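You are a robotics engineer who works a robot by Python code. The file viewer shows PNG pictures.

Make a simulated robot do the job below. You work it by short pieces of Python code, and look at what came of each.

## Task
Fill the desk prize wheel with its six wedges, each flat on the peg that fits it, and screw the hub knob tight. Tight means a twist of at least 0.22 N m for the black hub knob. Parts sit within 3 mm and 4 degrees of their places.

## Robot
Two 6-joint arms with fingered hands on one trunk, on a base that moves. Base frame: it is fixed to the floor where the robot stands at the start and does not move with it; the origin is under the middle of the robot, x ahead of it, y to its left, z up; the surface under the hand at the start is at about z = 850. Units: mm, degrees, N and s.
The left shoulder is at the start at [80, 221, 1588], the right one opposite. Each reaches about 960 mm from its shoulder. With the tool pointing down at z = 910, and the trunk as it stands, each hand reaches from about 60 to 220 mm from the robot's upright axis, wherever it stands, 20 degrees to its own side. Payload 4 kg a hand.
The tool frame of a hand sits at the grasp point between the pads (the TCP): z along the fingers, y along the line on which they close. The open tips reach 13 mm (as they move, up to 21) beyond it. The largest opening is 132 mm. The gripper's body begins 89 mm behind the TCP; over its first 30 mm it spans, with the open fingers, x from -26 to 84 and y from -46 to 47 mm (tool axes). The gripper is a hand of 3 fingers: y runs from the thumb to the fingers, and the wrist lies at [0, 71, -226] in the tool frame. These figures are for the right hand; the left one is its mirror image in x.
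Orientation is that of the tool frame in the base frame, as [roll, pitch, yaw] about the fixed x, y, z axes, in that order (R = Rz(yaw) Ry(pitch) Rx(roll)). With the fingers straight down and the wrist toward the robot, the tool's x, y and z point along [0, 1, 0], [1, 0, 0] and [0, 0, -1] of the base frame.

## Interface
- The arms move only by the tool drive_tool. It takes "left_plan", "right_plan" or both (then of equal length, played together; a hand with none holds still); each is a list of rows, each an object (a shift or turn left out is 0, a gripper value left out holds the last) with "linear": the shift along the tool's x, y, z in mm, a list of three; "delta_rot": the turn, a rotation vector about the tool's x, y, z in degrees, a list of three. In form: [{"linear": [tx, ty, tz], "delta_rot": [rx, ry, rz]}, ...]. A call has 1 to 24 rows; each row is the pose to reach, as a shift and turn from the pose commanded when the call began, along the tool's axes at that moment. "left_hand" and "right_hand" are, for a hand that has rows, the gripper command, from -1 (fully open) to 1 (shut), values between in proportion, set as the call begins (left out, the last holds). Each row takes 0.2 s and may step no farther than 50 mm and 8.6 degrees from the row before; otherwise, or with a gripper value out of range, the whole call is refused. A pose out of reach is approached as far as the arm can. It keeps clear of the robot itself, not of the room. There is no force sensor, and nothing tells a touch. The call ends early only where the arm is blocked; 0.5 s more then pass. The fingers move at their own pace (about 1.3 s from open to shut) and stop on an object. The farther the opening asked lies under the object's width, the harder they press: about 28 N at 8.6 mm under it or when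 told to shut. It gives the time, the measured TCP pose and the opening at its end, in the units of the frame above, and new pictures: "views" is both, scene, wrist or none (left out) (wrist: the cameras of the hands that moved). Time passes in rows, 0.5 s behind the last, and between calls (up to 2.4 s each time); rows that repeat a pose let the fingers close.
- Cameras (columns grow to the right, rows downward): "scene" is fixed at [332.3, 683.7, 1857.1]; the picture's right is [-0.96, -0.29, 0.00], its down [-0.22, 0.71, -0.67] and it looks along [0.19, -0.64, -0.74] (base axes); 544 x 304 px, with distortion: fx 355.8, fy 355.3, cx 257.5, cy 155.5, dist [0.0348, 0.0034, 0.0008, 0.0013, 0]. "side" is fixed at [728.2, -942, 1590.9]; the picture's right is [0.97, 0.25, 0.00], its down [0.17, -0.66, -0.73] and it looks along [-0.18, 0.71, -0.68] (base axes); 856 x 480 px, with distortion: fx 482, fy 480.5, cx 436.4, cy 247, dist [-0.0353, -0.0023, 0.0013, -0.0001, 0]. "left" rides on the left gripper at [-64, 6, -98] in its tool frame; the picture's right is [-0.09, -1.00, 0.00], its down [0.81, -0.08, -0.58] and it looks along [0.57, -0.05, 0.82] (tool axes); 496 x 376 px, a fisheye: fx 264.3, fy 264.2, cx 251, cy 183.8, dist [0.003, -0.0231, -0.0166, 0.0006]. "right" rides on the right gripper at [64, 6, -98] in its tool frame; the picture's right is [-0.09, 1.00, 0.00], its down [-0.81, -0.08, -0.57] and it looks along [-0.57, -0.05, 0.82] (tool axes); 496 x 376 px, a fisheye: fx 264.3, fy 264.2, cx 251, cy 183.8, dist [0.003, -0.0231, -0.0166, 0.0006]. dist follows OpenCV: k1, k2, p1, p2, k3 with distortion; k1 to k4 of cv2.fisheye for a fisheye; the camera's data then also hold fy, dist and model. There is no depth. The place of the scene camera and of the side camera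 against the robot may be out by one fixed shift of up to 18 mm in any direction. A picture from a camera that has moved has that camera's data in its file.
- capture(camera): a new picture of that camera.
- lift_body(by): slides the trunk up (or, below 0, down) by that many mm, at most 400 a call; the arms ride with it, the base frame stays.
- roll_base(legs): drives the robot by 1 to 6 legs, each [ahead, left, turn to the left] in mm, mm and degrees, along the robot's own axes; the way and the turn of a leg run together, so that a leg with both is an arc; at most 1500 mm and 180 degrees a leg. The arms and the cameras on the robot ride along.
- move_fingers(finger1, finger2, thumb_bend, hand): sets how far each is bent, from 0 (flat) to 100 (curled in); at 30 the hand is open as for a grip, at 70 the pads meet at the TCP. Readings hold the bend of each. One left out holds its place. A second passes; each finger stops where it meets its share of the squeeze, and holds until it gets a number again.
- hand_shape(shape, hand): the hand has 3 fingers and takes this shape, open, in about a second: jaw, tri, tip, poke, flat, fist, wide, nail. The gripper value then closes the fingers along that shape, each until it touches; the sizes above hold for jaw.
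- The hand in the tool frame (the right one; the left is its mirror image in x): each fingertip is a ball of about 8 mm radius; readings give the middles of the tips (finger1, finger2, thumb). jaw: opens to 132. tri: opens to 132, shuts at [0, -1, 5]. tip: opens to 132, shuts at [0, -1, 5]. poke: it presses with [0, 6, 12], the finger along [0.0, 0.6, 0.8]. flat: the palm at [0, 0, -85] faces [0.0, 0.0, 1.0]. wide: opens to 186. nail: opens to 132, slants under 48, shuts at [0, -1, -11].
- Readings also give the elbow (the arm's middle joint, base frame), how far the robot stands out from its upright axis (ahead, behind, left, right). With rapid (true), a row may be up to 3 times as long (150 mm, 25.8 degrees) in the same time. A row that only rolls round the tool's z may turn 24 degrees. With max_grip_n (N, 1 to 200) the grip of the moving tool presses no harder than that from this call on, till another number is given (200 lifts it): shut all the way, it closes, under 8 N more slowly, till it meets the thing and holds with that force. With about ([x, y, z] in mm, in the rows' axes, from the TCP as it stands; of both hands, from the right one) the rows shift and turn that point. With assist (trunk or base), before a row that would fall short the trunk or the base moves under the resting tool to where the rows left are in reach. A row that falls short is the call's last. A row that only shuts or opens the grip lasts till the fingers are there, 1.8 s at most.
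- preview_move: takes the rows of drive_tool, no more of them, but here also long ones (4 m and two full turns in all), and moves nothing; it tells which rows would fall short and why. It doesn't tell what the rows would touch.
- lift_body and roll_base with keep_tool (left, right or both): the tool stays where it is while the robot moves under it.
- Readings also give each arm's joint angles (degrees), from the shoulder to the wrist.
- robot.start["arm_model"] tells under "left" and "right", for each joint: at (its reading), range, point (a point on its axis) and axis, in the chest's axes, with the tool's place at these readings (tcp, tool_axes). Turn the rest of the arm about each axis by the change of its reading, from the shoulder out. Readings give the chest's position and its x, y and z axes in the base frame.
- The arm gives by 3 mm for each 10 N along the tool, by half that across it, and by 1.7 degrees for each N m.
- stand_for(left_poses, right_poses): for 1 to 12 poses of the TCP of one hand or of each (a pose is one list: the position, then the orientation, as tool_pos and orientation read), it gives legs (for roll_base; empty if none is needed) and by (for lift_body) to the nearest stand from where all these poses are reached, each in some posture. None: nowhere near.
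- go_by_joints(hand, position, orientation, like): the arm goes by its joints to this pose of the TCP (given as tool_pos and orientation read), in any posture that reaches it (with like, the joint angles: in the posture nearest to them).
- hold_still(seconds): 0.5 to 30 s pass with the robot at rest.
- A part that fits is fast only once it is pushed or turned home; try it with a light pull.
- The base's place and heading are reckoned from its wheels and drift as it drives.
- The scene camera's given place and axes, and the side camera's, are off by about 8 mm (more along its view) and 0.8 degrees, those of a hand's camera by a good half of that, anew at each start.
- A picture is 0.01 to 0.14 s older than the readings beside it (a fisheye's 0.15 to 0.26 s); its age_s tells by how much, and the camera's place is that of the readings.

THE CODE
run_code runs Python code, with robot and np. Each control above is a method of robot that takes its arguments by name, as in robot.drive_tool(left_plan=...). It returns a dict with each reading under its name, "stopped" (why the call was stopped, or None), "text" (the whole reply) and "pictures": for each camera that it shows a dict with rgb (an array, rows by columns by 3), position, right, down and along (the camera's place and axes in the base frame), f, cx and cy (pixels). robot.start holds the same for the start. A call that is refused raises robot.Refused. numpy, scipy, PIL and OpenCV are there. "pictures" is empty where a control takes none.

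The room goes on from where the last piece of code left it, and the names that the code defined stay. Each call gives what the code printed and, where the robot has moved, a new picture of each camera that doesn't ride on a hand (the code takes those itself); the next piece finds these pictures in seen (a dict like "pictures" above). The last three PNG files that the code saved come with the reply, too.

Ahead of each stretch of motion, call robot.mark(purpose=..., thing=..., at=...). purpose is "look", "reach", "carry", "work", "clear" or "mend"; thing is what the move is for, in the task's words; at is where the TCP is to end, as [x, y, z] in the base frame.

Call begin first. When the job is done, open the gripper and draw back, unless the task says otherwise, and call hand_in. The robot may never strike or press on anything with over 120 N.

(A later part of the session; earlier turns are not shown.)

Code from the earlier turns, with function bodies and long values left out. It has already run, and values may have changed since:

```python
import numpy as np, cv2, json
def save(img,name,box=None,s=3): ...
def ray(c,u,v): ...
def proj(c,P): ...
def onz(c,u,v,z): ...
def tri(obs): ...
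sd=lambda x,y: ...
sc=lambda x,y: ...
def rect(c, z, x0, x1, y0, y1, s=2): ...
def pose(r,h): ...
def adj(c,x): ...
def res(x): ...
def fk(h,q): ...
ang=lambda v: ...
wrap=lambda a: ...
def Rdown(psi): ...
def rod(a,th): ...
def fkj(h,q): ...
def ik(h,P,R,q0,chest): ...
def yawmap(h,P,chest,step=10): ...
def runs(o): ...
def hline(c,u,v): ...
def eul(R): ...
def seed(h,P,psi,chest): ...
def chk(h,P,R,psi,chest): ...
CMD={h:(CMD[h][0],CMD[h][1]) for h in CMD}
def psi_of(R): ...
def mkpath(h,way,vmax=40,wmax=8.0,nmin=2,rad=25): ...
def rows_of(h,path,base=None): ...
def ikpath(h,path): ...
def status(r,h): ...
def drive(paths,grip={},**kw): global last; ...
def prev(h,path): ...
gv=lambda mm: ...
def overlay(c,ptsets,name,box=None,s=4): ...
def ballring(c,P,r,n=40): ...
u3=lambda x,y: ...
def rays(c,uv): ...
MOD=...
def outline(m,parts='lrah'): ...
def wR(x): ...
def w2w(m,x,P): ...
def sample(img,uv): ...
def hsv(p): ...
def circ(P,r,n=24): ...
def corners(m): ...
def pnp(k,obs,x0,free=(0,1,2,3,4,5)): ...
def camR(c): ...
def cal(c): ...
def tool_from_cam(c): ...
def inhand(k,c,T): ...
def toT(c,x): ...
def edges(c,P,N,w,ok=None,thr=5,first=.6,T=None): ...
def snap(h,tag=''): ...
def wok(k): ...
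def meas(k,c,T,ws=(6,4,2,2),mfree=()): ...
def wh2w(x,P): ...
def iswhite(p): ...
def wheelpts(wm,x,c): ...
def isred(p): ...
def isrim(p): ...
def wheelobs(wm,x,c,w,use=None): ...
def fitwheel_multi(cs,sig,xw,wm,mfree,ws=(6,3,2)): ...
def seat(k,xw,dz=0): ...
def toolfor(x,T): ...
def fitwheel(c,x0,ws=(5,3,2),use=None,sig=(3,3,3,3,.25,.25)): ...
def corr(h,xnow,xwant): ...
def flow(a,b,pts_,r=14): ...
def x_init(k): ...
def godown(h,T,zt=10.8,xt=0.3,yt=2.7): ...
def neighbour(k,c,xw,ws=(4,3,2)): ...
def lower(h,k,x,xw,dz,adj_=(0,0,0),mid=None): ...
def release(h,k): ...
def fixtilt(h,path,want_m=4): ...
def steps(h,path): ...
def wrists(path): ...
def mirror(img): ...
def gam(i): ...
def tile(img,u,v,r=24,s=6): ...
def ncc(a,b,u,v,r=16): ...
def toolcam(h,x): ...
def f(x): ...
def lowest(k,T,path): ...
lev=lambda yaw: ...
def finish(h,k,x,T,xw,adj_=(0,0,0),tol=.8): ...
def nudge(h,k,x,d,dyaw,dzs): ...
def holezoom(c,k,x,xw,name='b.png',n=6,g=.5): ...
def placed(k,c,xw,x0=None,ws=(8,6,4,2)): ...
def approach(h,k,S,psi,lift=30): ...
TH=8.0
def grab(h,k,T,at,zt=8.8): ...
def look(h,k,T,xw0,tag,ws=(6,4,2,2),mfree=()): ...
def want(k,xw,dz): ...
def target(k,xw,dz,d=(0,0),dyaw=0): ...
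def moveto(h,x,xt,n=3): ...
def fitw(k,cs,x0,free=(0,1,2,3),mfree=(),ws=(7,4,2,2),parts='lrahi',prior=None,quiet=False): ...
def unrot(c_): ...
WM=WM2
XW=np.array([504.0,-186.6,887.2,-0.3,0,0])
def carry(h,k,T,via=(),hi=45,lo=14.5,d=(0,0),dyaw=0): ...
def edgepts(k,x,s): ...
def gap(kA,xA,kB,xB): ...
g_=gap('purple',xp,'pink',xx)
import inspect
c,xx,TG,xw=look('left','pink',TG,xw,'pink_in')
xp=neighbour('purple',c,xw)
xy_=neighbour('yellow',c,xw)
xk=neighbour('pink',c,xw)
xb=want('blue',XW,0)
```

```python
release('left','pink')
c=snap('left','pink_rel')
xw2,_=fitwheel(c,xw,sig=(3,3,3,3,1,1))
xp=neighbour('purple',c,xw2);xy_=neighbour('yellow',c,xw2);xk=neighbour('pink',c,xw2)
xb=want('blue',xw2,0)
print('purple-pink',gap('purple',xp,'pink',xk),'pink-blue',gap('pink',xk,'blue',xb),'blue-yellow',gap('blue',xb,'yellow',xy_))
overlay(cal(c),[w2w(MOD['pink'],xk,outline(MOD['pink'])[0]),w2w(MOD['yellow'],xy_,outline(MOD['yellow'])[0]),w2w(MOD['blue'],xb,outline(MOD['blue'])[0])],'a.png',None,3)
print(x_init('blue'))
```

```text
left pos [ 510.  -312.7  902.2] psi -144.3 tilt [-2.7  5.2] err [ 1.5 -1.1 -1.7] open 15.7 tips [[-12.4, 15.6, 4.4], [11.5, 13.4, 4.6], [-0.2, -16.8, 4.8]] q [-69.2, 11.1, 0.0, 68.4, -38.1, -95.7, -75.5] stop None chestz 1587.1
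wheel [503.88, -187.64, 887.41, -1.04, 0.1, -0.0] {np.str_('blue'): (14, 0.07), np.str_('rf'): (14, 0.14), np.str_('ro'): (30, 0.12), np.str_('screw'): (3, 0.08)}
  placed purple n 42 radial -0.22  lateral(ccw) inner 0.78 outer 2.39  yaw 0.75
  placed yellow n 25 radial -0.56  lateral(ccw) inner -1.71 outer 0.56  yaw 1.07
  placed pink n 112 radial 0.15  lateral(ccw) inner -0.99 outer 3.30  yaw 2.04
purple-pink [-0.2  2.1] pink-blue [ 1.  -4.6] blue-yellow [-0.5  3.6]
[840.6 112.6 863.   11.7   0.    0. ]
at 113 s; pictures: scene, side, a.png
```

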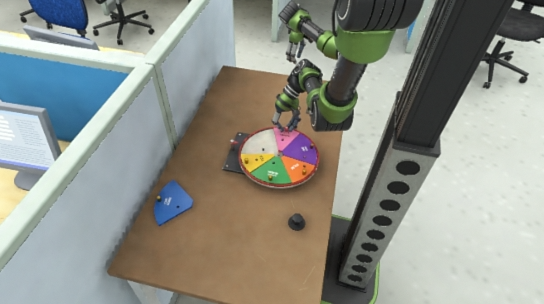

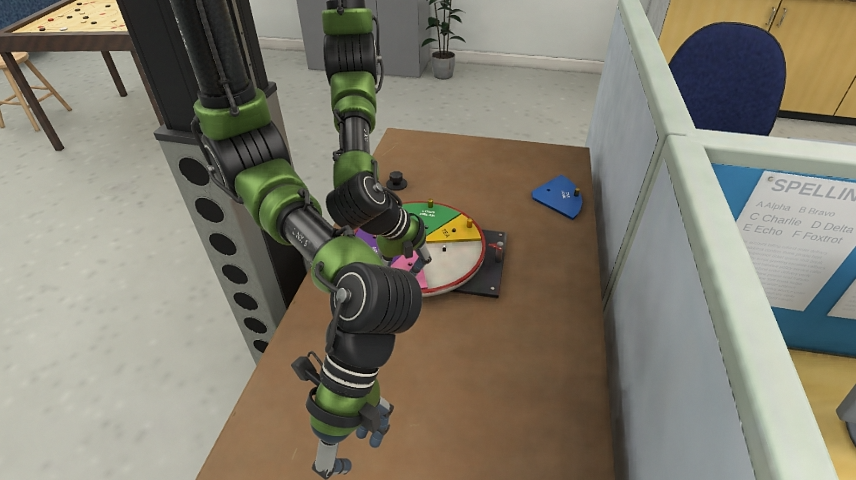

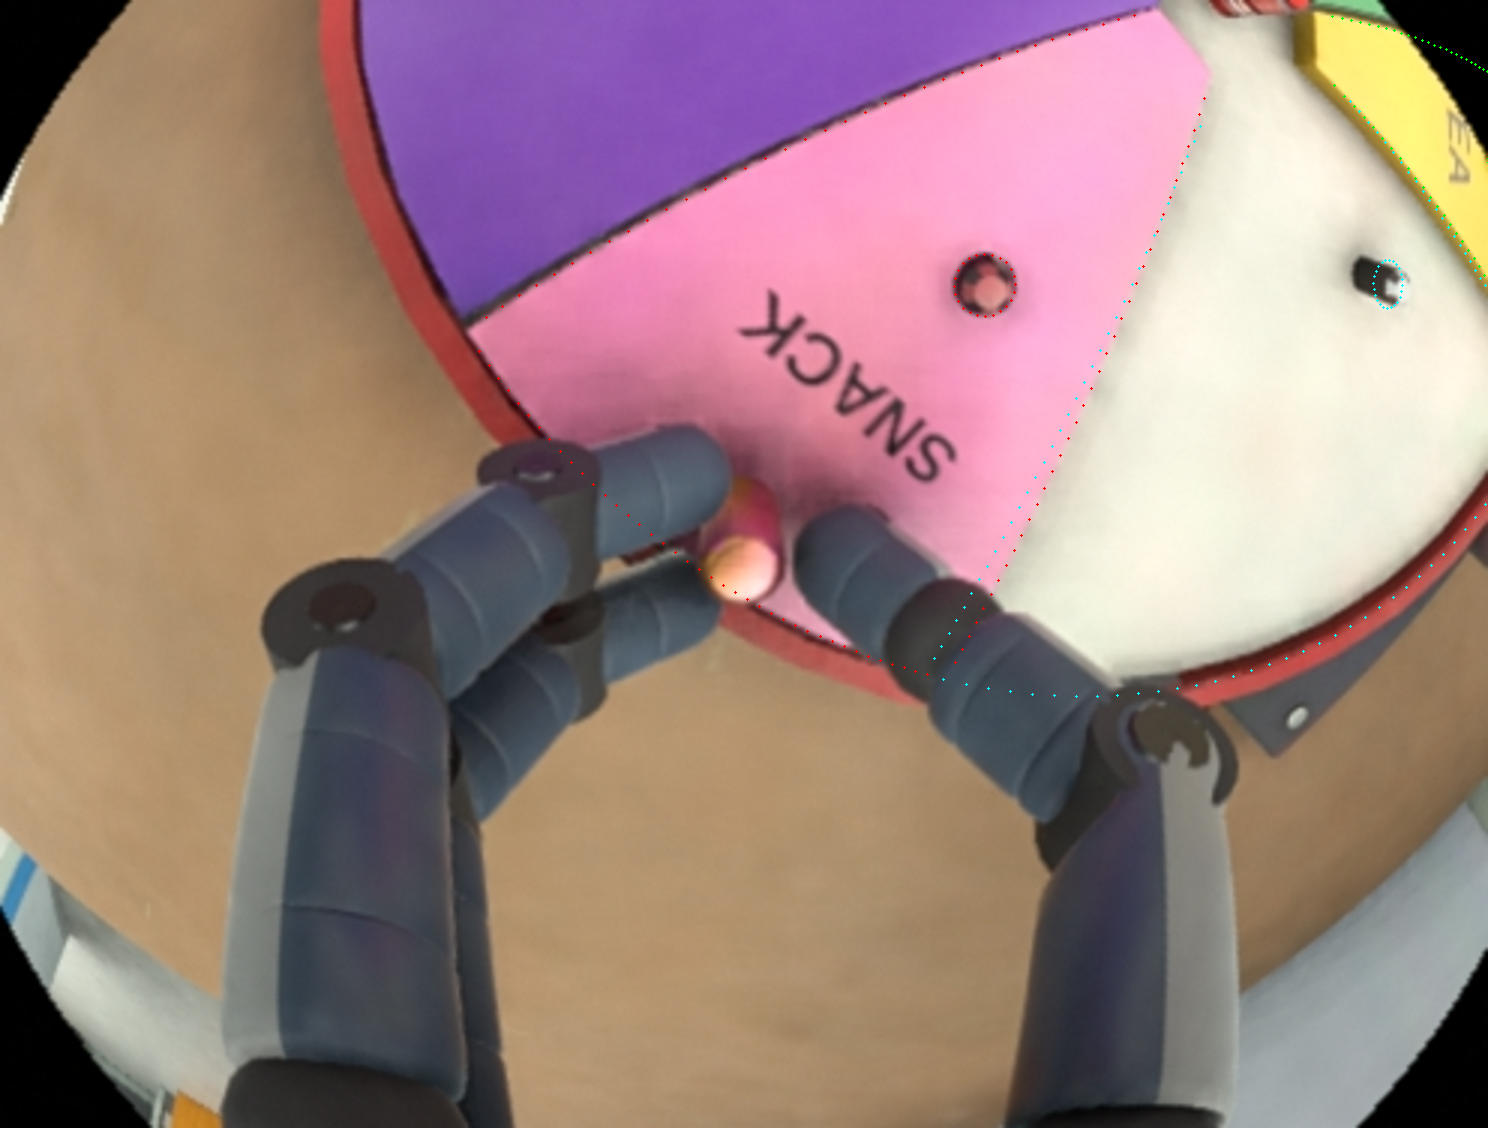

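```python
T=toT(c,xk);print(T[0], TG[0], c['tips'])
pt,Rt=tool_from_cam(c);print(pt,CMD['left'][0],c['pose'][0])
```

```text
[-0.6  3.2  7.5] [0.2 4.5 7.3] [[-12.4  15.6   4.4]
 [ 11.5  13.4   4.6]
 [ -0.2 -16.8   4.8]]
[ 507.7 -313.   902.6] [ 508.5 -311.6  903.9] [ 510.  -312.7  902.2]
at 113 s; pictures: none, as the robot has not moved
```

```python
p,R=CMD['left'];u=R[:,1].copy();u[2]=0;u/=np.linalg.norm(u)
robot.mark(purpose='work',thing='pink wedge',at=(p+u*7.6+[0,0,2]).round(0).tolist())
drive({'left':[(p+u*3+[0,0,2],R),(p+u*5.5+[0,0,2],R),(p+u*7.6+[0,0,2],R),(p+u*7.6+[0,0,2],R)]})
c=snap('left','pink_push')
xw2,_=fitwheel(c,xw,sig=(3,3,3,3,1,1))
xp=neighbour('purple',c,xw2);xy_=neighbour('yellow',c,xw2);xk=neighbour('pink',c,xw2)
xb=want('blue',xw2,0)
print('purple-pink',gap('purple',xp,'pink',xk),'pink-blue',gap('pink',xk,'blue',xb),'blue-yellow',gap('blue',xb,'yellow',xy_),toT(c,xk)[0])
overlay(cal(c),[w2w(MOD['pink'],xk,outline(MOD['pink'])[0]),w2w(MOD['yellow'],xy_,outline(MOD['yellow'])[0]),w2w(MOD['blue'],xb,outline(MOD['blue'])[0])],'a.png',None,3)
```

```text
left pos [ 502.5 -316.6  904.5] psi -144.3 tilt [-2.7  5.2] err [ 0.2 -0.6 -1.4] open 17.1 tips [[-12.4, 15.6, 4.4], [11.8, 17.2, 6.1], [-0.8, -17.4, 4.3]] q [-70.1, 11.2, 0.0, 68.5, -37.9, -96.4, -75.0] stop None chestz 1587.1
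wheel [503.72, -186.83, 886.89, -1.07, 0.17, -0.07] {np.str_('blue'): (15, 0.11), np.str_('rf'): (14, 0.09), np.str_('ro'): (30, 0.16), np.str_('screw'): (3, 0.23)}
  placed purple n 45 radial -0.34  lateral(ccw) inner 1.12 outer 2.49  yaw 0.64
  placed yellow n 24 radial -0.63  lateral(ccw) inner -1.68 outer 0.69  yaw 1.12
  placed pink n 118 radial 0.35  lateral(ccw) inner -0.90 outer 2.86  yaw 1.78
purple-pink [-0.4  1.6] pink-blue [ 1.1 -4.1] blue-yellow [-0.4  3.7] [-0.  -2.1  9.6]
at 114 s; pictures: scene, side, a.png
```

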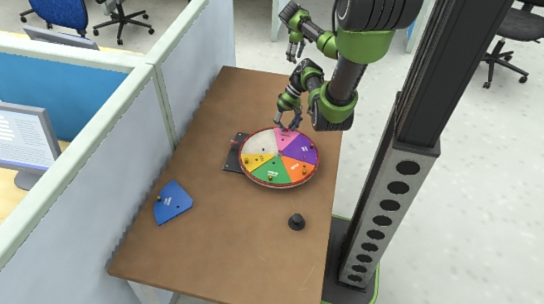

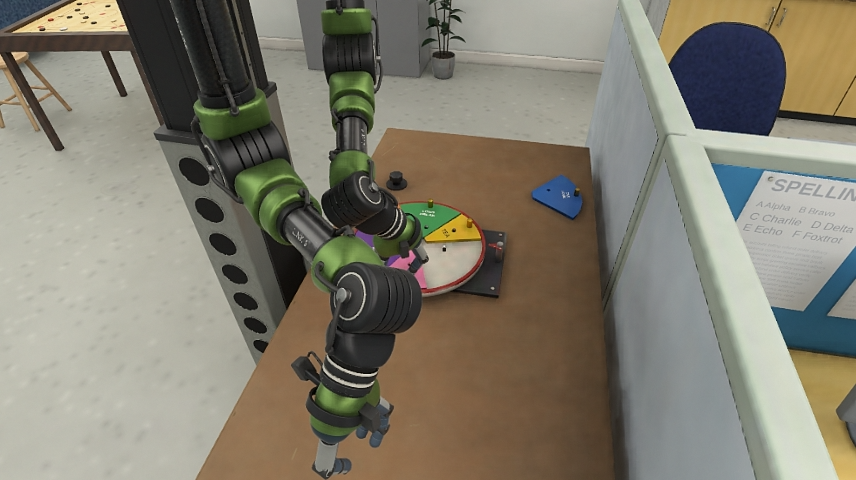

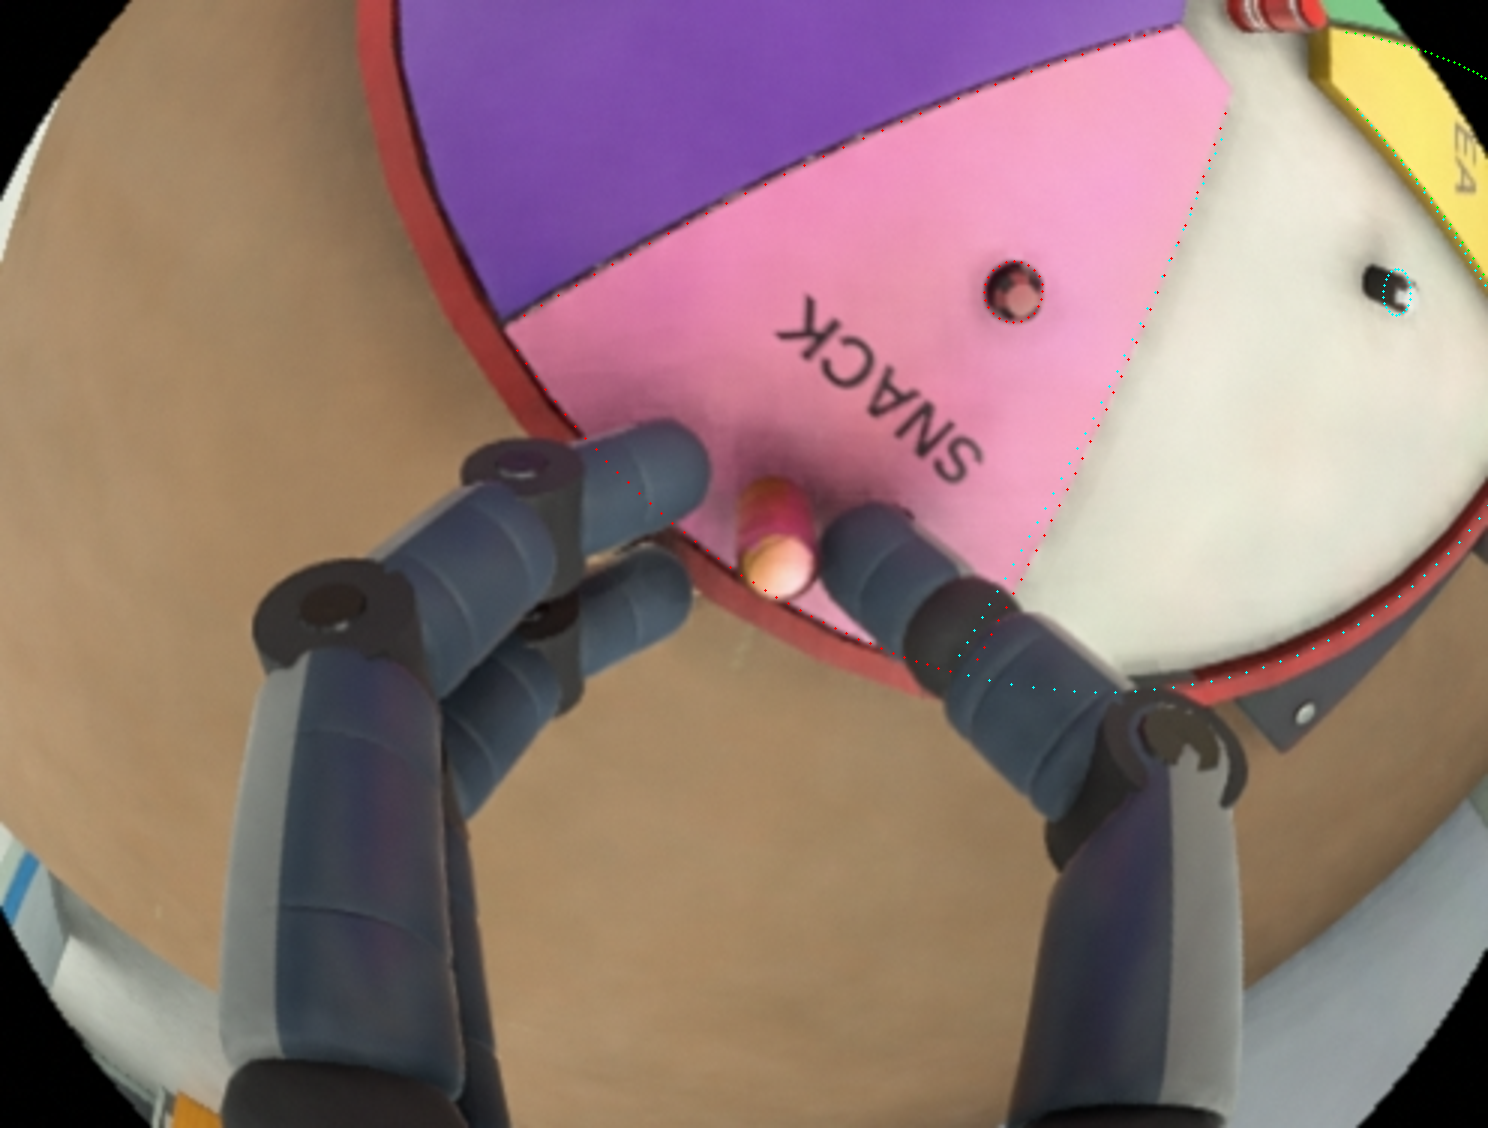

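```python
def slot(c,xw0,extra=()):
    xw2,_=fitwheel(c,xw0,sig=(3,3,3,3,1,1))
    xp=neighbour('purple',c,xw2);xy_=neighbour('yellow',c,xw2);xk=neighbour('pink',c,xw2)
    xb=want('blue',xw2,0);g1=gap('pink',xk,'blue',xb);g2=gap('blue',xb,'yellow',xy_)
    print('purple-pink',gap('purple',xp,'pink',xk),'pink-blue',g1,'blue-yellow',g2,'total',g1+g2,'pink stud in tool',toT(c,xk)[0])
    overlay(cal(c),[w2w(MOD['pink'],xk,outline(MOD['pink'])[0]),w2w(MOD['yellow'],xy_,outline(MOD['yellow'])[0]),w2w(MOD['blue'],xb,outline(MOD['blue'])[0])],'a.png',None,3)
    return xw2,xk,xy_
c=snap('left','pink_push2');xw2,xk,xy_=slot(c,xw)
```

```text
wheel [503.77, -186.67, 887.09, -1.21, 0.11, 0.03] {np.str_('blue'): (15, 0.13), np.str_('rf'): (14, 0.08), np.str_('ro'): (30, 0.15), np.str_('screw'): (4, 0.28)}
  placed purple n 45 radial -0.35  lateral(ccw) inner 1.21 outer 2.82  yaw 0.76
  placed yellow n 24 radial -0.93  lateral(ccw) inner -1.80 outer 1.06  yaw 1.35
  placed pink n 118 radial 0.50  lateral(ccw) inner -1.01 outer 2.99  yaw 1.90
purple-pink [-0.6  1.5] pink-blue [ 1.2 -4.2] blue-yellow [-0.7  4. ] total [ 0.6 -0.2] pink stud in tool [-0.2 -2.   9.2]
at 114 s; pictures: a.png
```

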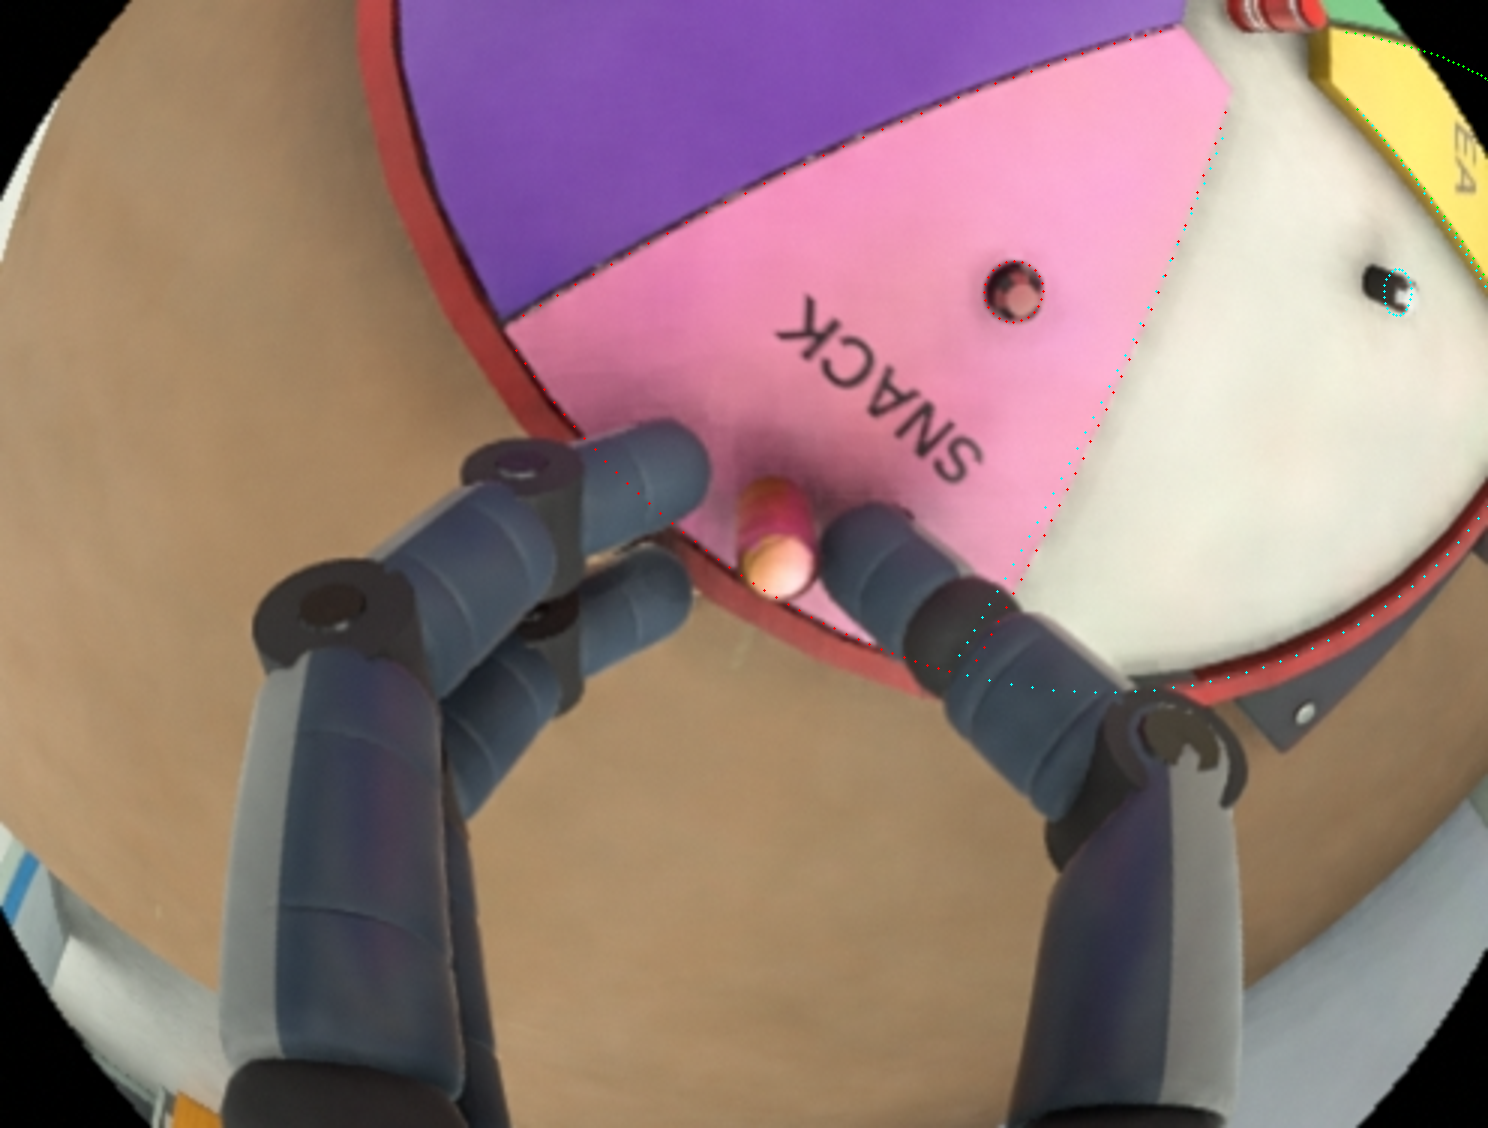

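```python
p,R=CMD['left'];u2=np.array([-.95,-.3,0])
robot.mark(purpose='work',thing='pink wedge',at=(p+u2*2.3).round(0).tolist())
drive({'left':[(p+u2*1.2,R),(p+u2*2.3,R),(p+u2*2.3,R)]})
c=snap('left','pink_push3');xw2,xk,xy_=slot(c,xw)
```

```text
left pos [ 500.4 -318.2  905.6] psi -144.4 tilt [-2.6  5.2] err [ 0.2 -1.5 -0.3] open 17.0 tips [[-12.4, 15.6, 4.4], [11.8, 17.2, 6.1], [-0.8, -17.4, 4.3]] q [-70.4, 11.2, 0.0, 68.5, -37.8, -96.6, -74.7] stop None chestz 1587.1
wheel [503.28, -186.58, 887.57, -1.29, 0.2, 0.15] {np.str_('blue'): (13, 0.14), np.str_('rf'): (14, 0.09), np.str_('ro'): (31, 0.17), np.str_('screw'): (5, 0.31)}
  placed purple n 48 radial -0.17  lateral(ccw) inner 1.28 outer 3.20  yaw 0.91
  placed yellow n 24 radial -0.84  lateral(ccw) inner -1.75 outer 1.00  yaw 1.30
  placed pink n 116 radial 1.38  lateral(ccw) inner -0.91 outer 1.41  yaw 1.10
purple-pink [-0.1 -0.1] pink-blue [ 1.6 -2.2] blue-yellow [-0.6  4. ] total [1.  1.8] pink stud in tool [ 0.1 -2.4  9.8]
at 115 s; pictures: scene, side, a.png
```

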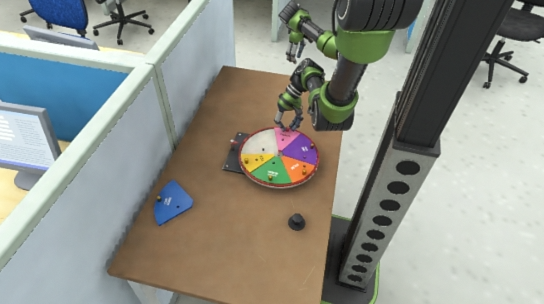

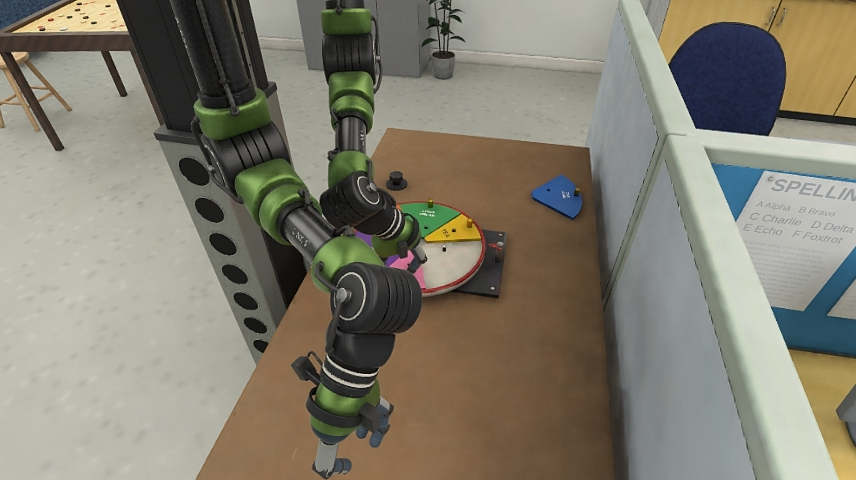

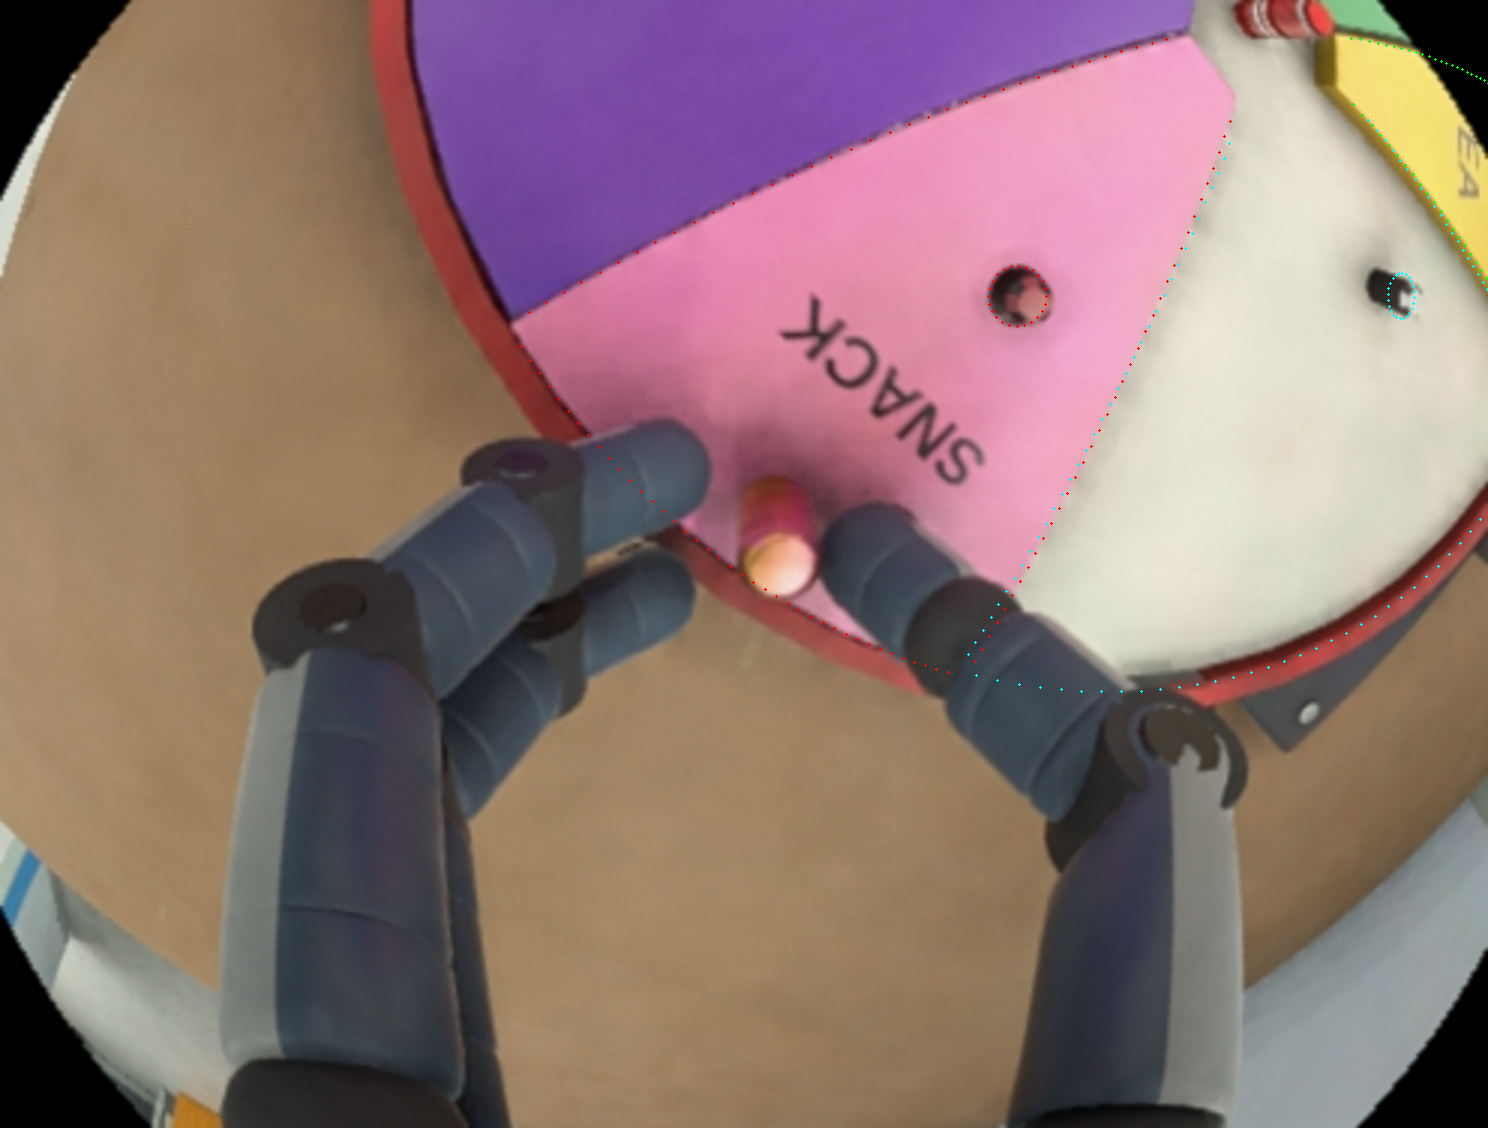

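```python
c,xb,m=approach('left','blue',np.array([842,114.5]),-122,lift=38)
print(xb,m)
```

```text
19 0.19909163309559966 13.814807985325345 805.8065142528715
left pos [843.2 117.6 901.8] psi -122.1 tilt [-0.1  0.3] err [-0.2  0.8 -0.2] open 29.5 tips [[-11.6, 23.2, 5.1], [12.3, 22.7, 5.7], [-0.6, -23.9, 4.2]] q [2.3, 22.8, 0.0, 51.6, -40.0, -56.3, -106.9] stop None chestz 1587.6
blue pose [841.76, 112.97, 862.56, 11.06, 0.0, 0.0] {} n 63 inl 62 med 0.10
blue pose [841.41, 112.15, 863.48, 11.09, 1.3, -0.94] {'hx': 59.29, 'hy': 19.68} n 87 inl 86 med 0.11
stud in tool [ 0.5  5.5 36.7] hole r 62.47 peg r 61.69
[841.4 112.2 863.5  11.1   1.3  -0.9] {'a': 42.5, 'g': 0.8, 'R': 139.03290900000002, 'xi': 18.1719, 'hx': np.float64(59.28942938634061), 'hy': np.float64(19.676525826386175), 'rh': 4.84584, 'sx': 126.214272}
at 119 s; pictures: scene, side, a.png
```

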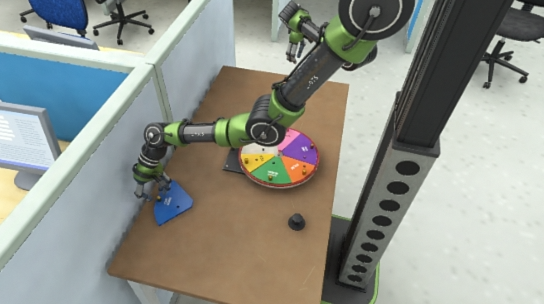

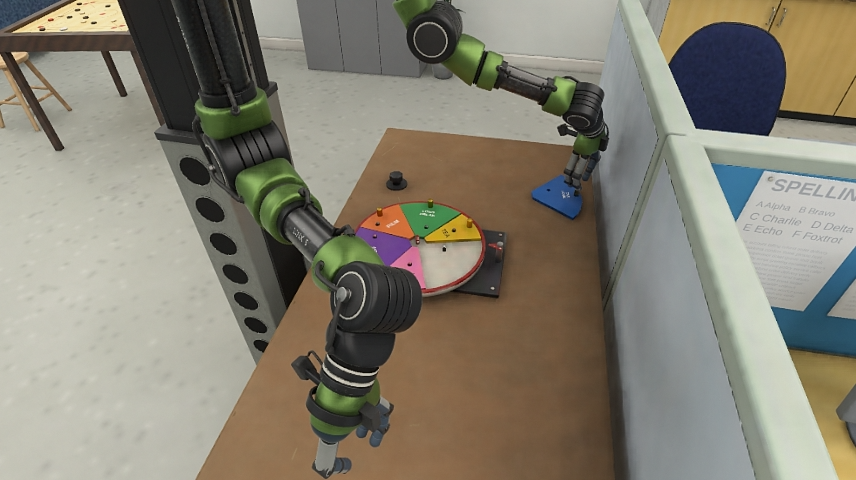

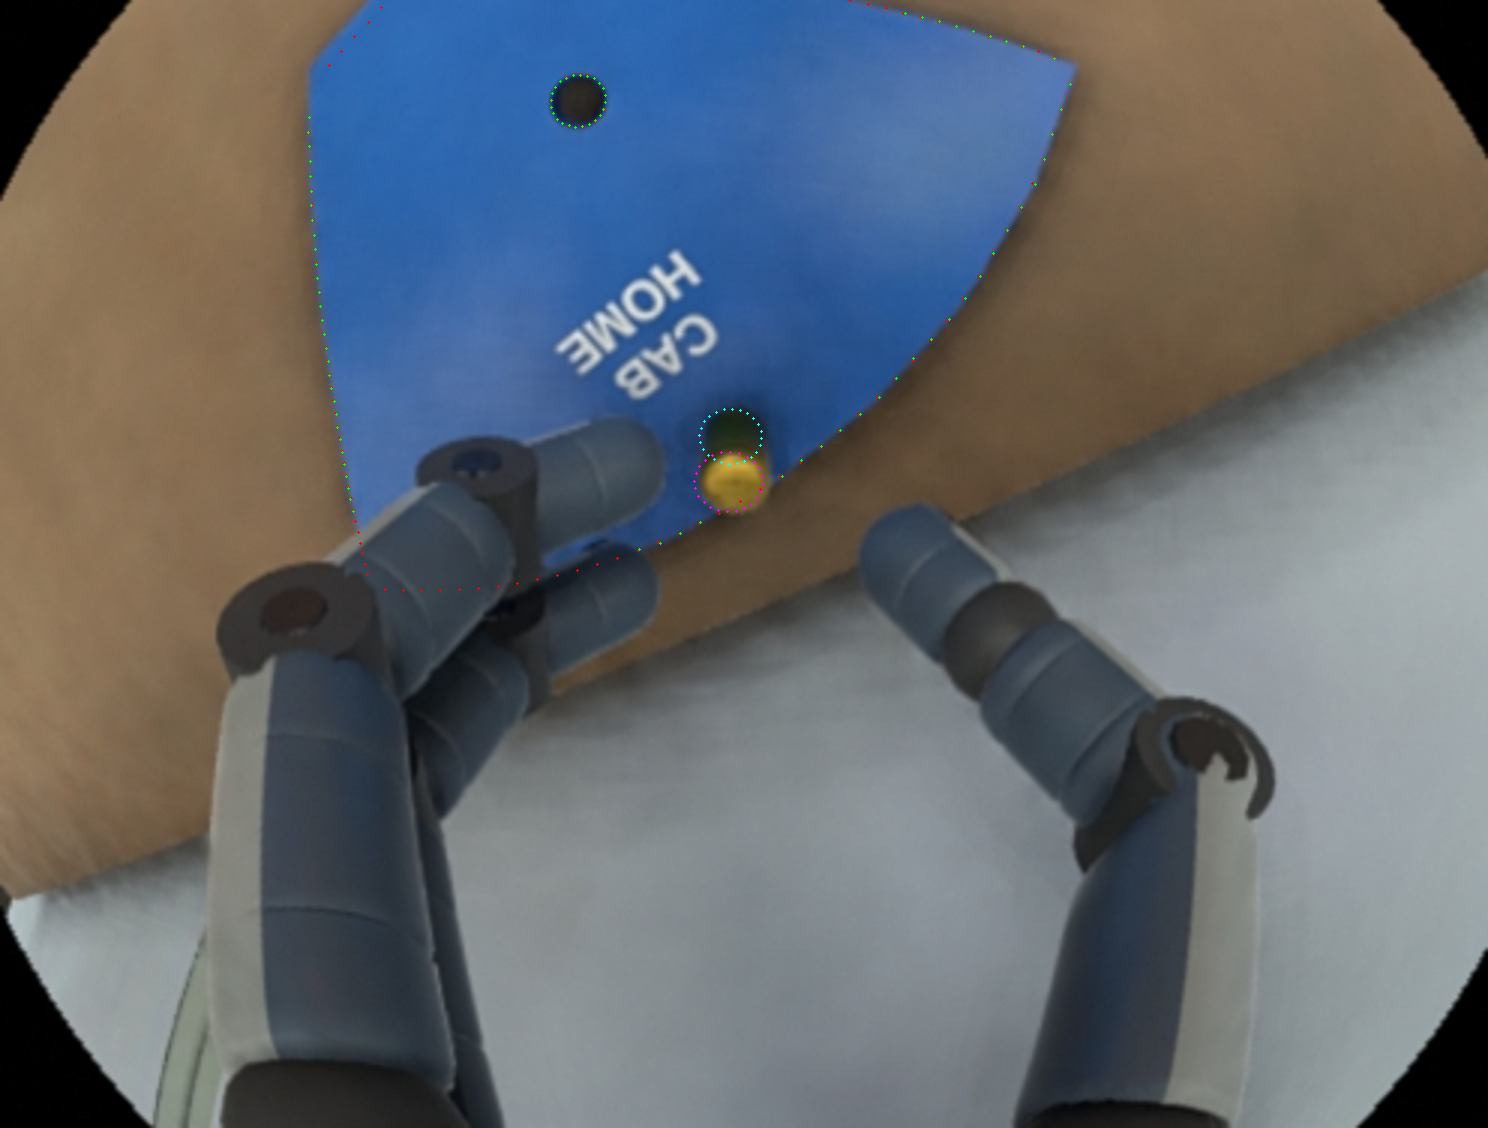

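```python
MOD['blue'].update(hx=m['hx'],hy=m['hy'],xi=15.8)
x0=xb.copy();x0[4:]=0
x1,m1,ob=fitw('blue',[cal(c)],x0,(0,1,2,3),('hx','hy','xi'),ws=(4,3,2,2),parts='lrahi');print(np.hypot(m1['hx'],m1['hy']),ang([m1['hx'],m1['hy']]),toT(c,x1)[0])
x2,m2,ob=fitw('blue',[cal(c)],x0,(0,1,2,3),('hx','hy','xi','a'),ws=(4,3,2,2),parts='lrahi');print(np.hypot(m2['hx'],m2['hy']),ang([m2['hx'],m2['hy']]),toT(c,x2)[0])
overlay(cal(c),[w2w(m1,x1,outline(m1,'lrahi')[0]),circ(x1[:3],6),circ(x1[:3]+[0,0,18],6)],'a.png',None,3)
```

```text
blue pose [841.74, 112.97, 862.55, 11.04, 0.0, 0.0] {'hx': 58.81, 'hy': 18.91, 'xi': 14.97} n 92 inl 90 med 0.10
61.77750697902529 17.822598287302373 [ 0.4  4.7 37.6]
blue pose [841.89, 112.9, 862.39, 11.07, 0.0, 0.0] {'hx': 58.67, 'hy': 19.01, 'xi': 14.77, 'a': 42.59} n 92 inl 91 med 0.12
61.67315637033605 17.955658836377108 [ 0.5  4.6 37.8]
at 119 s; pictures: a.png
```

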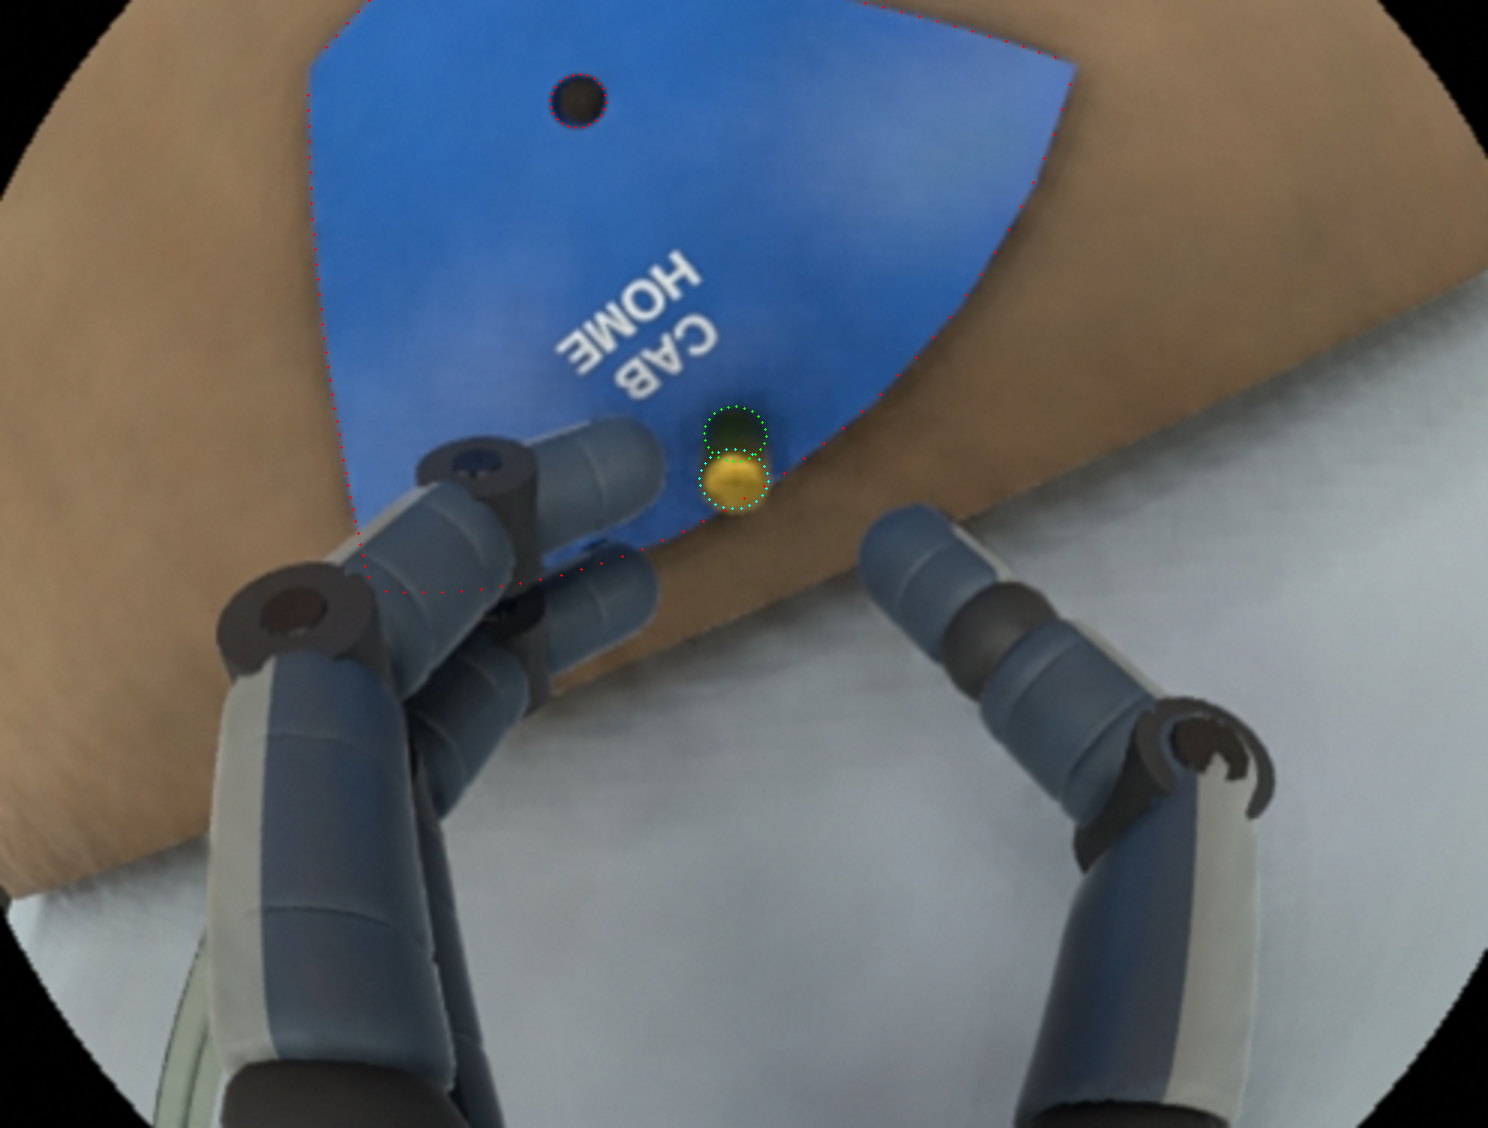

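```python
MOD['blue'].update(hx=m1['hx'],hy=m1['hy'],xi=14.9)
T=toT(c,x1);T=(T[0]+[0,0.2,-0.4],T[1])
c,xx,TG=grab('left','blue',T,[620,-240,903],zt=8.6)
```

```text
left pos [845.3 114.5 872.7] psi -122.1 tilt [-0.1  0.3] err [ 2.  -0.2 -0.7] open 29.6 tips [[-11.6, 23.2, 5.1], [12.3, 22.7, 5.7], [-0.6, -23.9, 4.2]] q [2.0, 26.0, 0.0, 41.1, -43.6, -51.1, -100.6] stop None chestz 1587.6
left pos [844.7 114.2 872. ] psi -122.0 tilt [-0.1  0.2] err [ 1.4 -0.5 -1.4] open 4.0 tips [[-12.3, 10.4, 5.2], [12.3, 3.7, 3.5], [0.6, -9.7, 3.3]] q [2.0, 26.1, 0.0, 41.0, -43.6, -51.1, -100.5] stop None chestz 1587.6
[69.0, 72.0, 69.0]
blue pose [840.2, 112.41, 863.97, 10.26, 0.2, -0.13] {} n 75 inl 73 med 0.07
  in tool [-1.43, 4.1, 7.58] yaw in tool -42.39 slope along mid (deg, + = apex low) 0.17, across 0.18
left pos [842.3 114.1 896.5] psi -122.0 tilt [0.  0.2] err [-1.  -0.6  1.1] open 3.3 tips [[-11.7, 10.6, 5.2], [12.3, 3.7, 3.5], [0.8, -7.0, 3.2]] q [2.0, 23.1, 0.0, 50.2, -40.6, -55.6, -105.6] stop None chestz 1587.6
[68.0, 72.0, 69.0]
blue pose [838.5, 112.89, 887.39, 8.45, 1.42, -4.9] {} n 83 inl 81 med 0.08
  in tool [-0.96, 4.5, 7.97] yaw in tool -40.49 slope along mid (deg, + = apex low) 5.05, across 0.69
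at 124 s; pictures: scene, side, a.png
```

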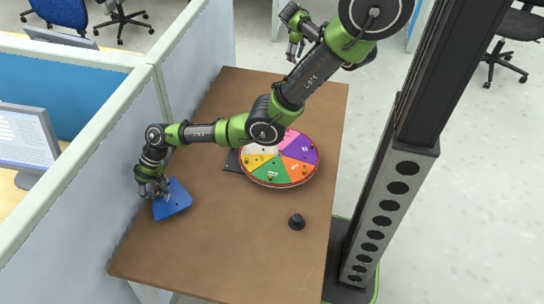

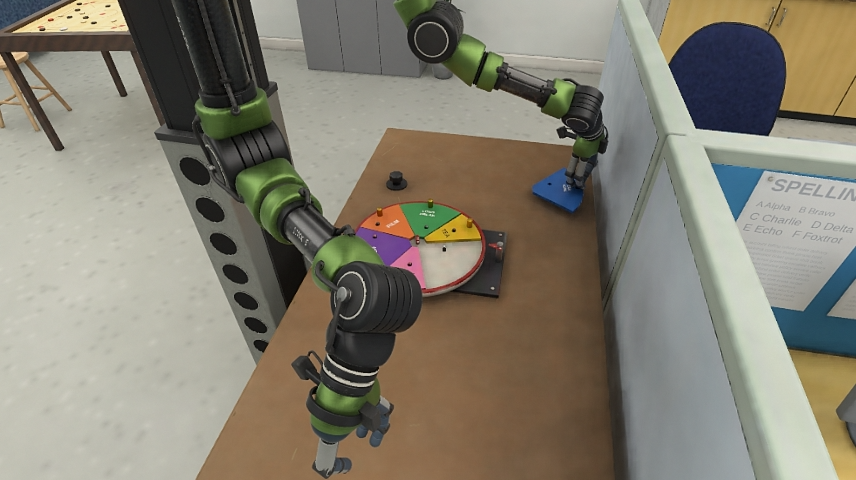

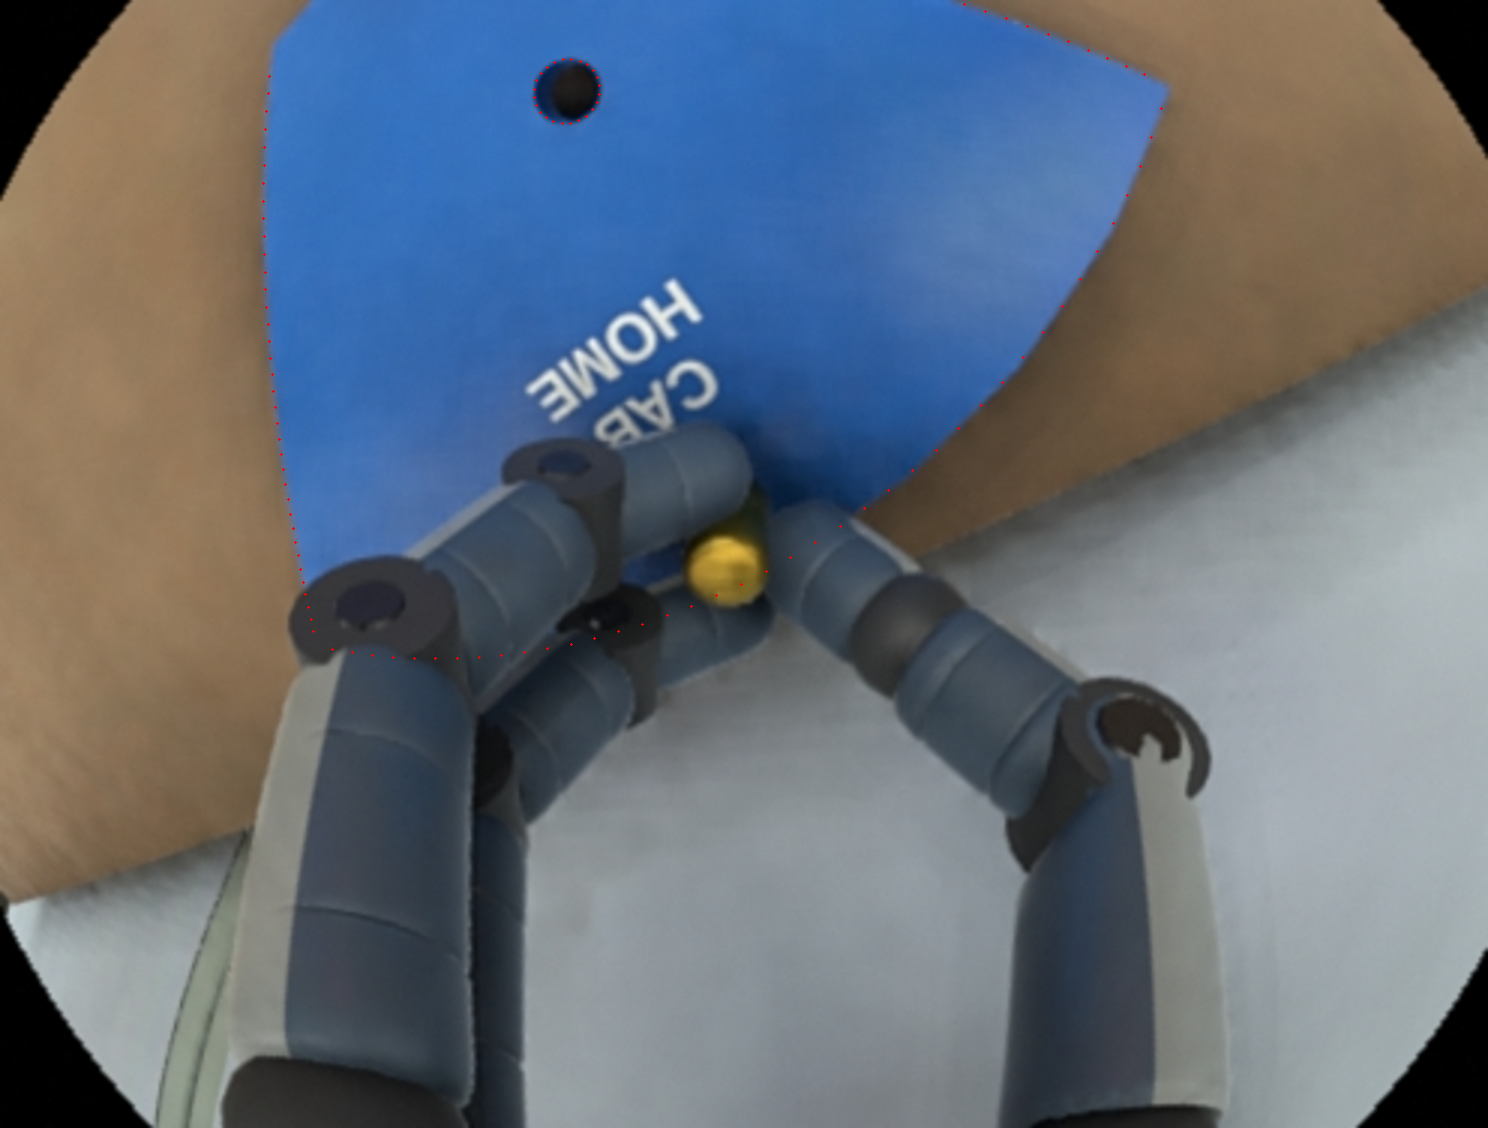

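```python
path=carry('left','blue',TG,hi=52,lo=17,d=(0.4,-0.2))
m=MOD['blue'];O=np.r_[outline(m,'lrai')[0]]+[0,0,-TH]
for P,R in path:
    W=P+(R@(TG[0][:,None]+TG[1]@(O-[m['sx'],0,0]).T)).T
    print(P.round(0),round(psi_of(R)),'low %.0f'%W[:,2].min(),'xmax %.0f'%W[:,0].max())
print(wrists(path)[:,0].max())
```

```text
18 ik err 0.3 margin 32.4 [ 624.  -239.   919.8] -155.23352919864743
[843. 115. 903.] -122 low 877 xmax 855
[843. 115. 924.] -122 low 899 xmax 855
[841. 112. 947.] -122 low 921 xmax 853
[829.  91. 955.] -124 low 930 xmax 840
[810.  61. 955.] -127 low 931 xmax 820
[791.  30. 955.] -130 low 931 xmax 800
[772.  -0. 955.] -133 low 932 xmax 781
[753. -31. 955.] -136 low 933 xmax 763
[734. -61. 955.] -139 low 934 xmax 744
[714. -94. 955.] -142 low 935 xmax 725
[ 695. -124.  955.] -144 low 936 xmax 707
[ 676. -155.  955.] -147 low 937 xmax 690
[ 657. -185.  955.] -150 low 938 xmax 673
[ 638. -216.  955.] -153 low 939 xmax 656
[ 625. -237.  950.] -155 low 934 xmax 645
[ 624. -239.  937.] -155 low 921 xmax 643
[ 624. -239.  924.] -155 low 908 xmax 643
[ 624. -239.  920.] -155 low 904 xmax 643
[ 624. -239.  920.] -155 low 904 xmax 643
805.6485398074226
at 124 s; pictures: none, as the robot has not moved
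```

```python
drive({'left':path})
c,xx,TG,xw=look('left','blue',TG,XW,'blue_hov')
```

```text
left pos [ 623.8 -239.8  918.1] psi -155.1 tilt [-4.7  1.9] err [-0.2 -0.8 -1.7] open 2.0 tips [[-11.7, 10.6, 5.2], [12.4, 3.1, 3.2], [-0.7, -6.7, 3.3]] q [-49.0, 6.1, 0.0, 78.4, -36.8, -78.8, -101.8] stop None chestz 1586.4
blue pose [618.5, -240.08, 910.09, -24.6, -0.54, -1.7] {} n 81 inl 79 med 0.08
  in tool [-0.28, 4.8, 8.73] yaw in tool -40.59 slope along mid (deg, + = apex low) 1.77, across 0.21
wheel [505.33, -185.6, 886.03, -0.3, 0.35, 0.13] {np.str_('ro'): (22, 0.12)}
hole bottom off peg [-1.23, -1.71, 14.25] stud [-1.31, -1.45, 16.65] yaw 0.22 tilt [-0.89, -1.83]
at 128 s; pictures: scene, side, a.png, b.png
```

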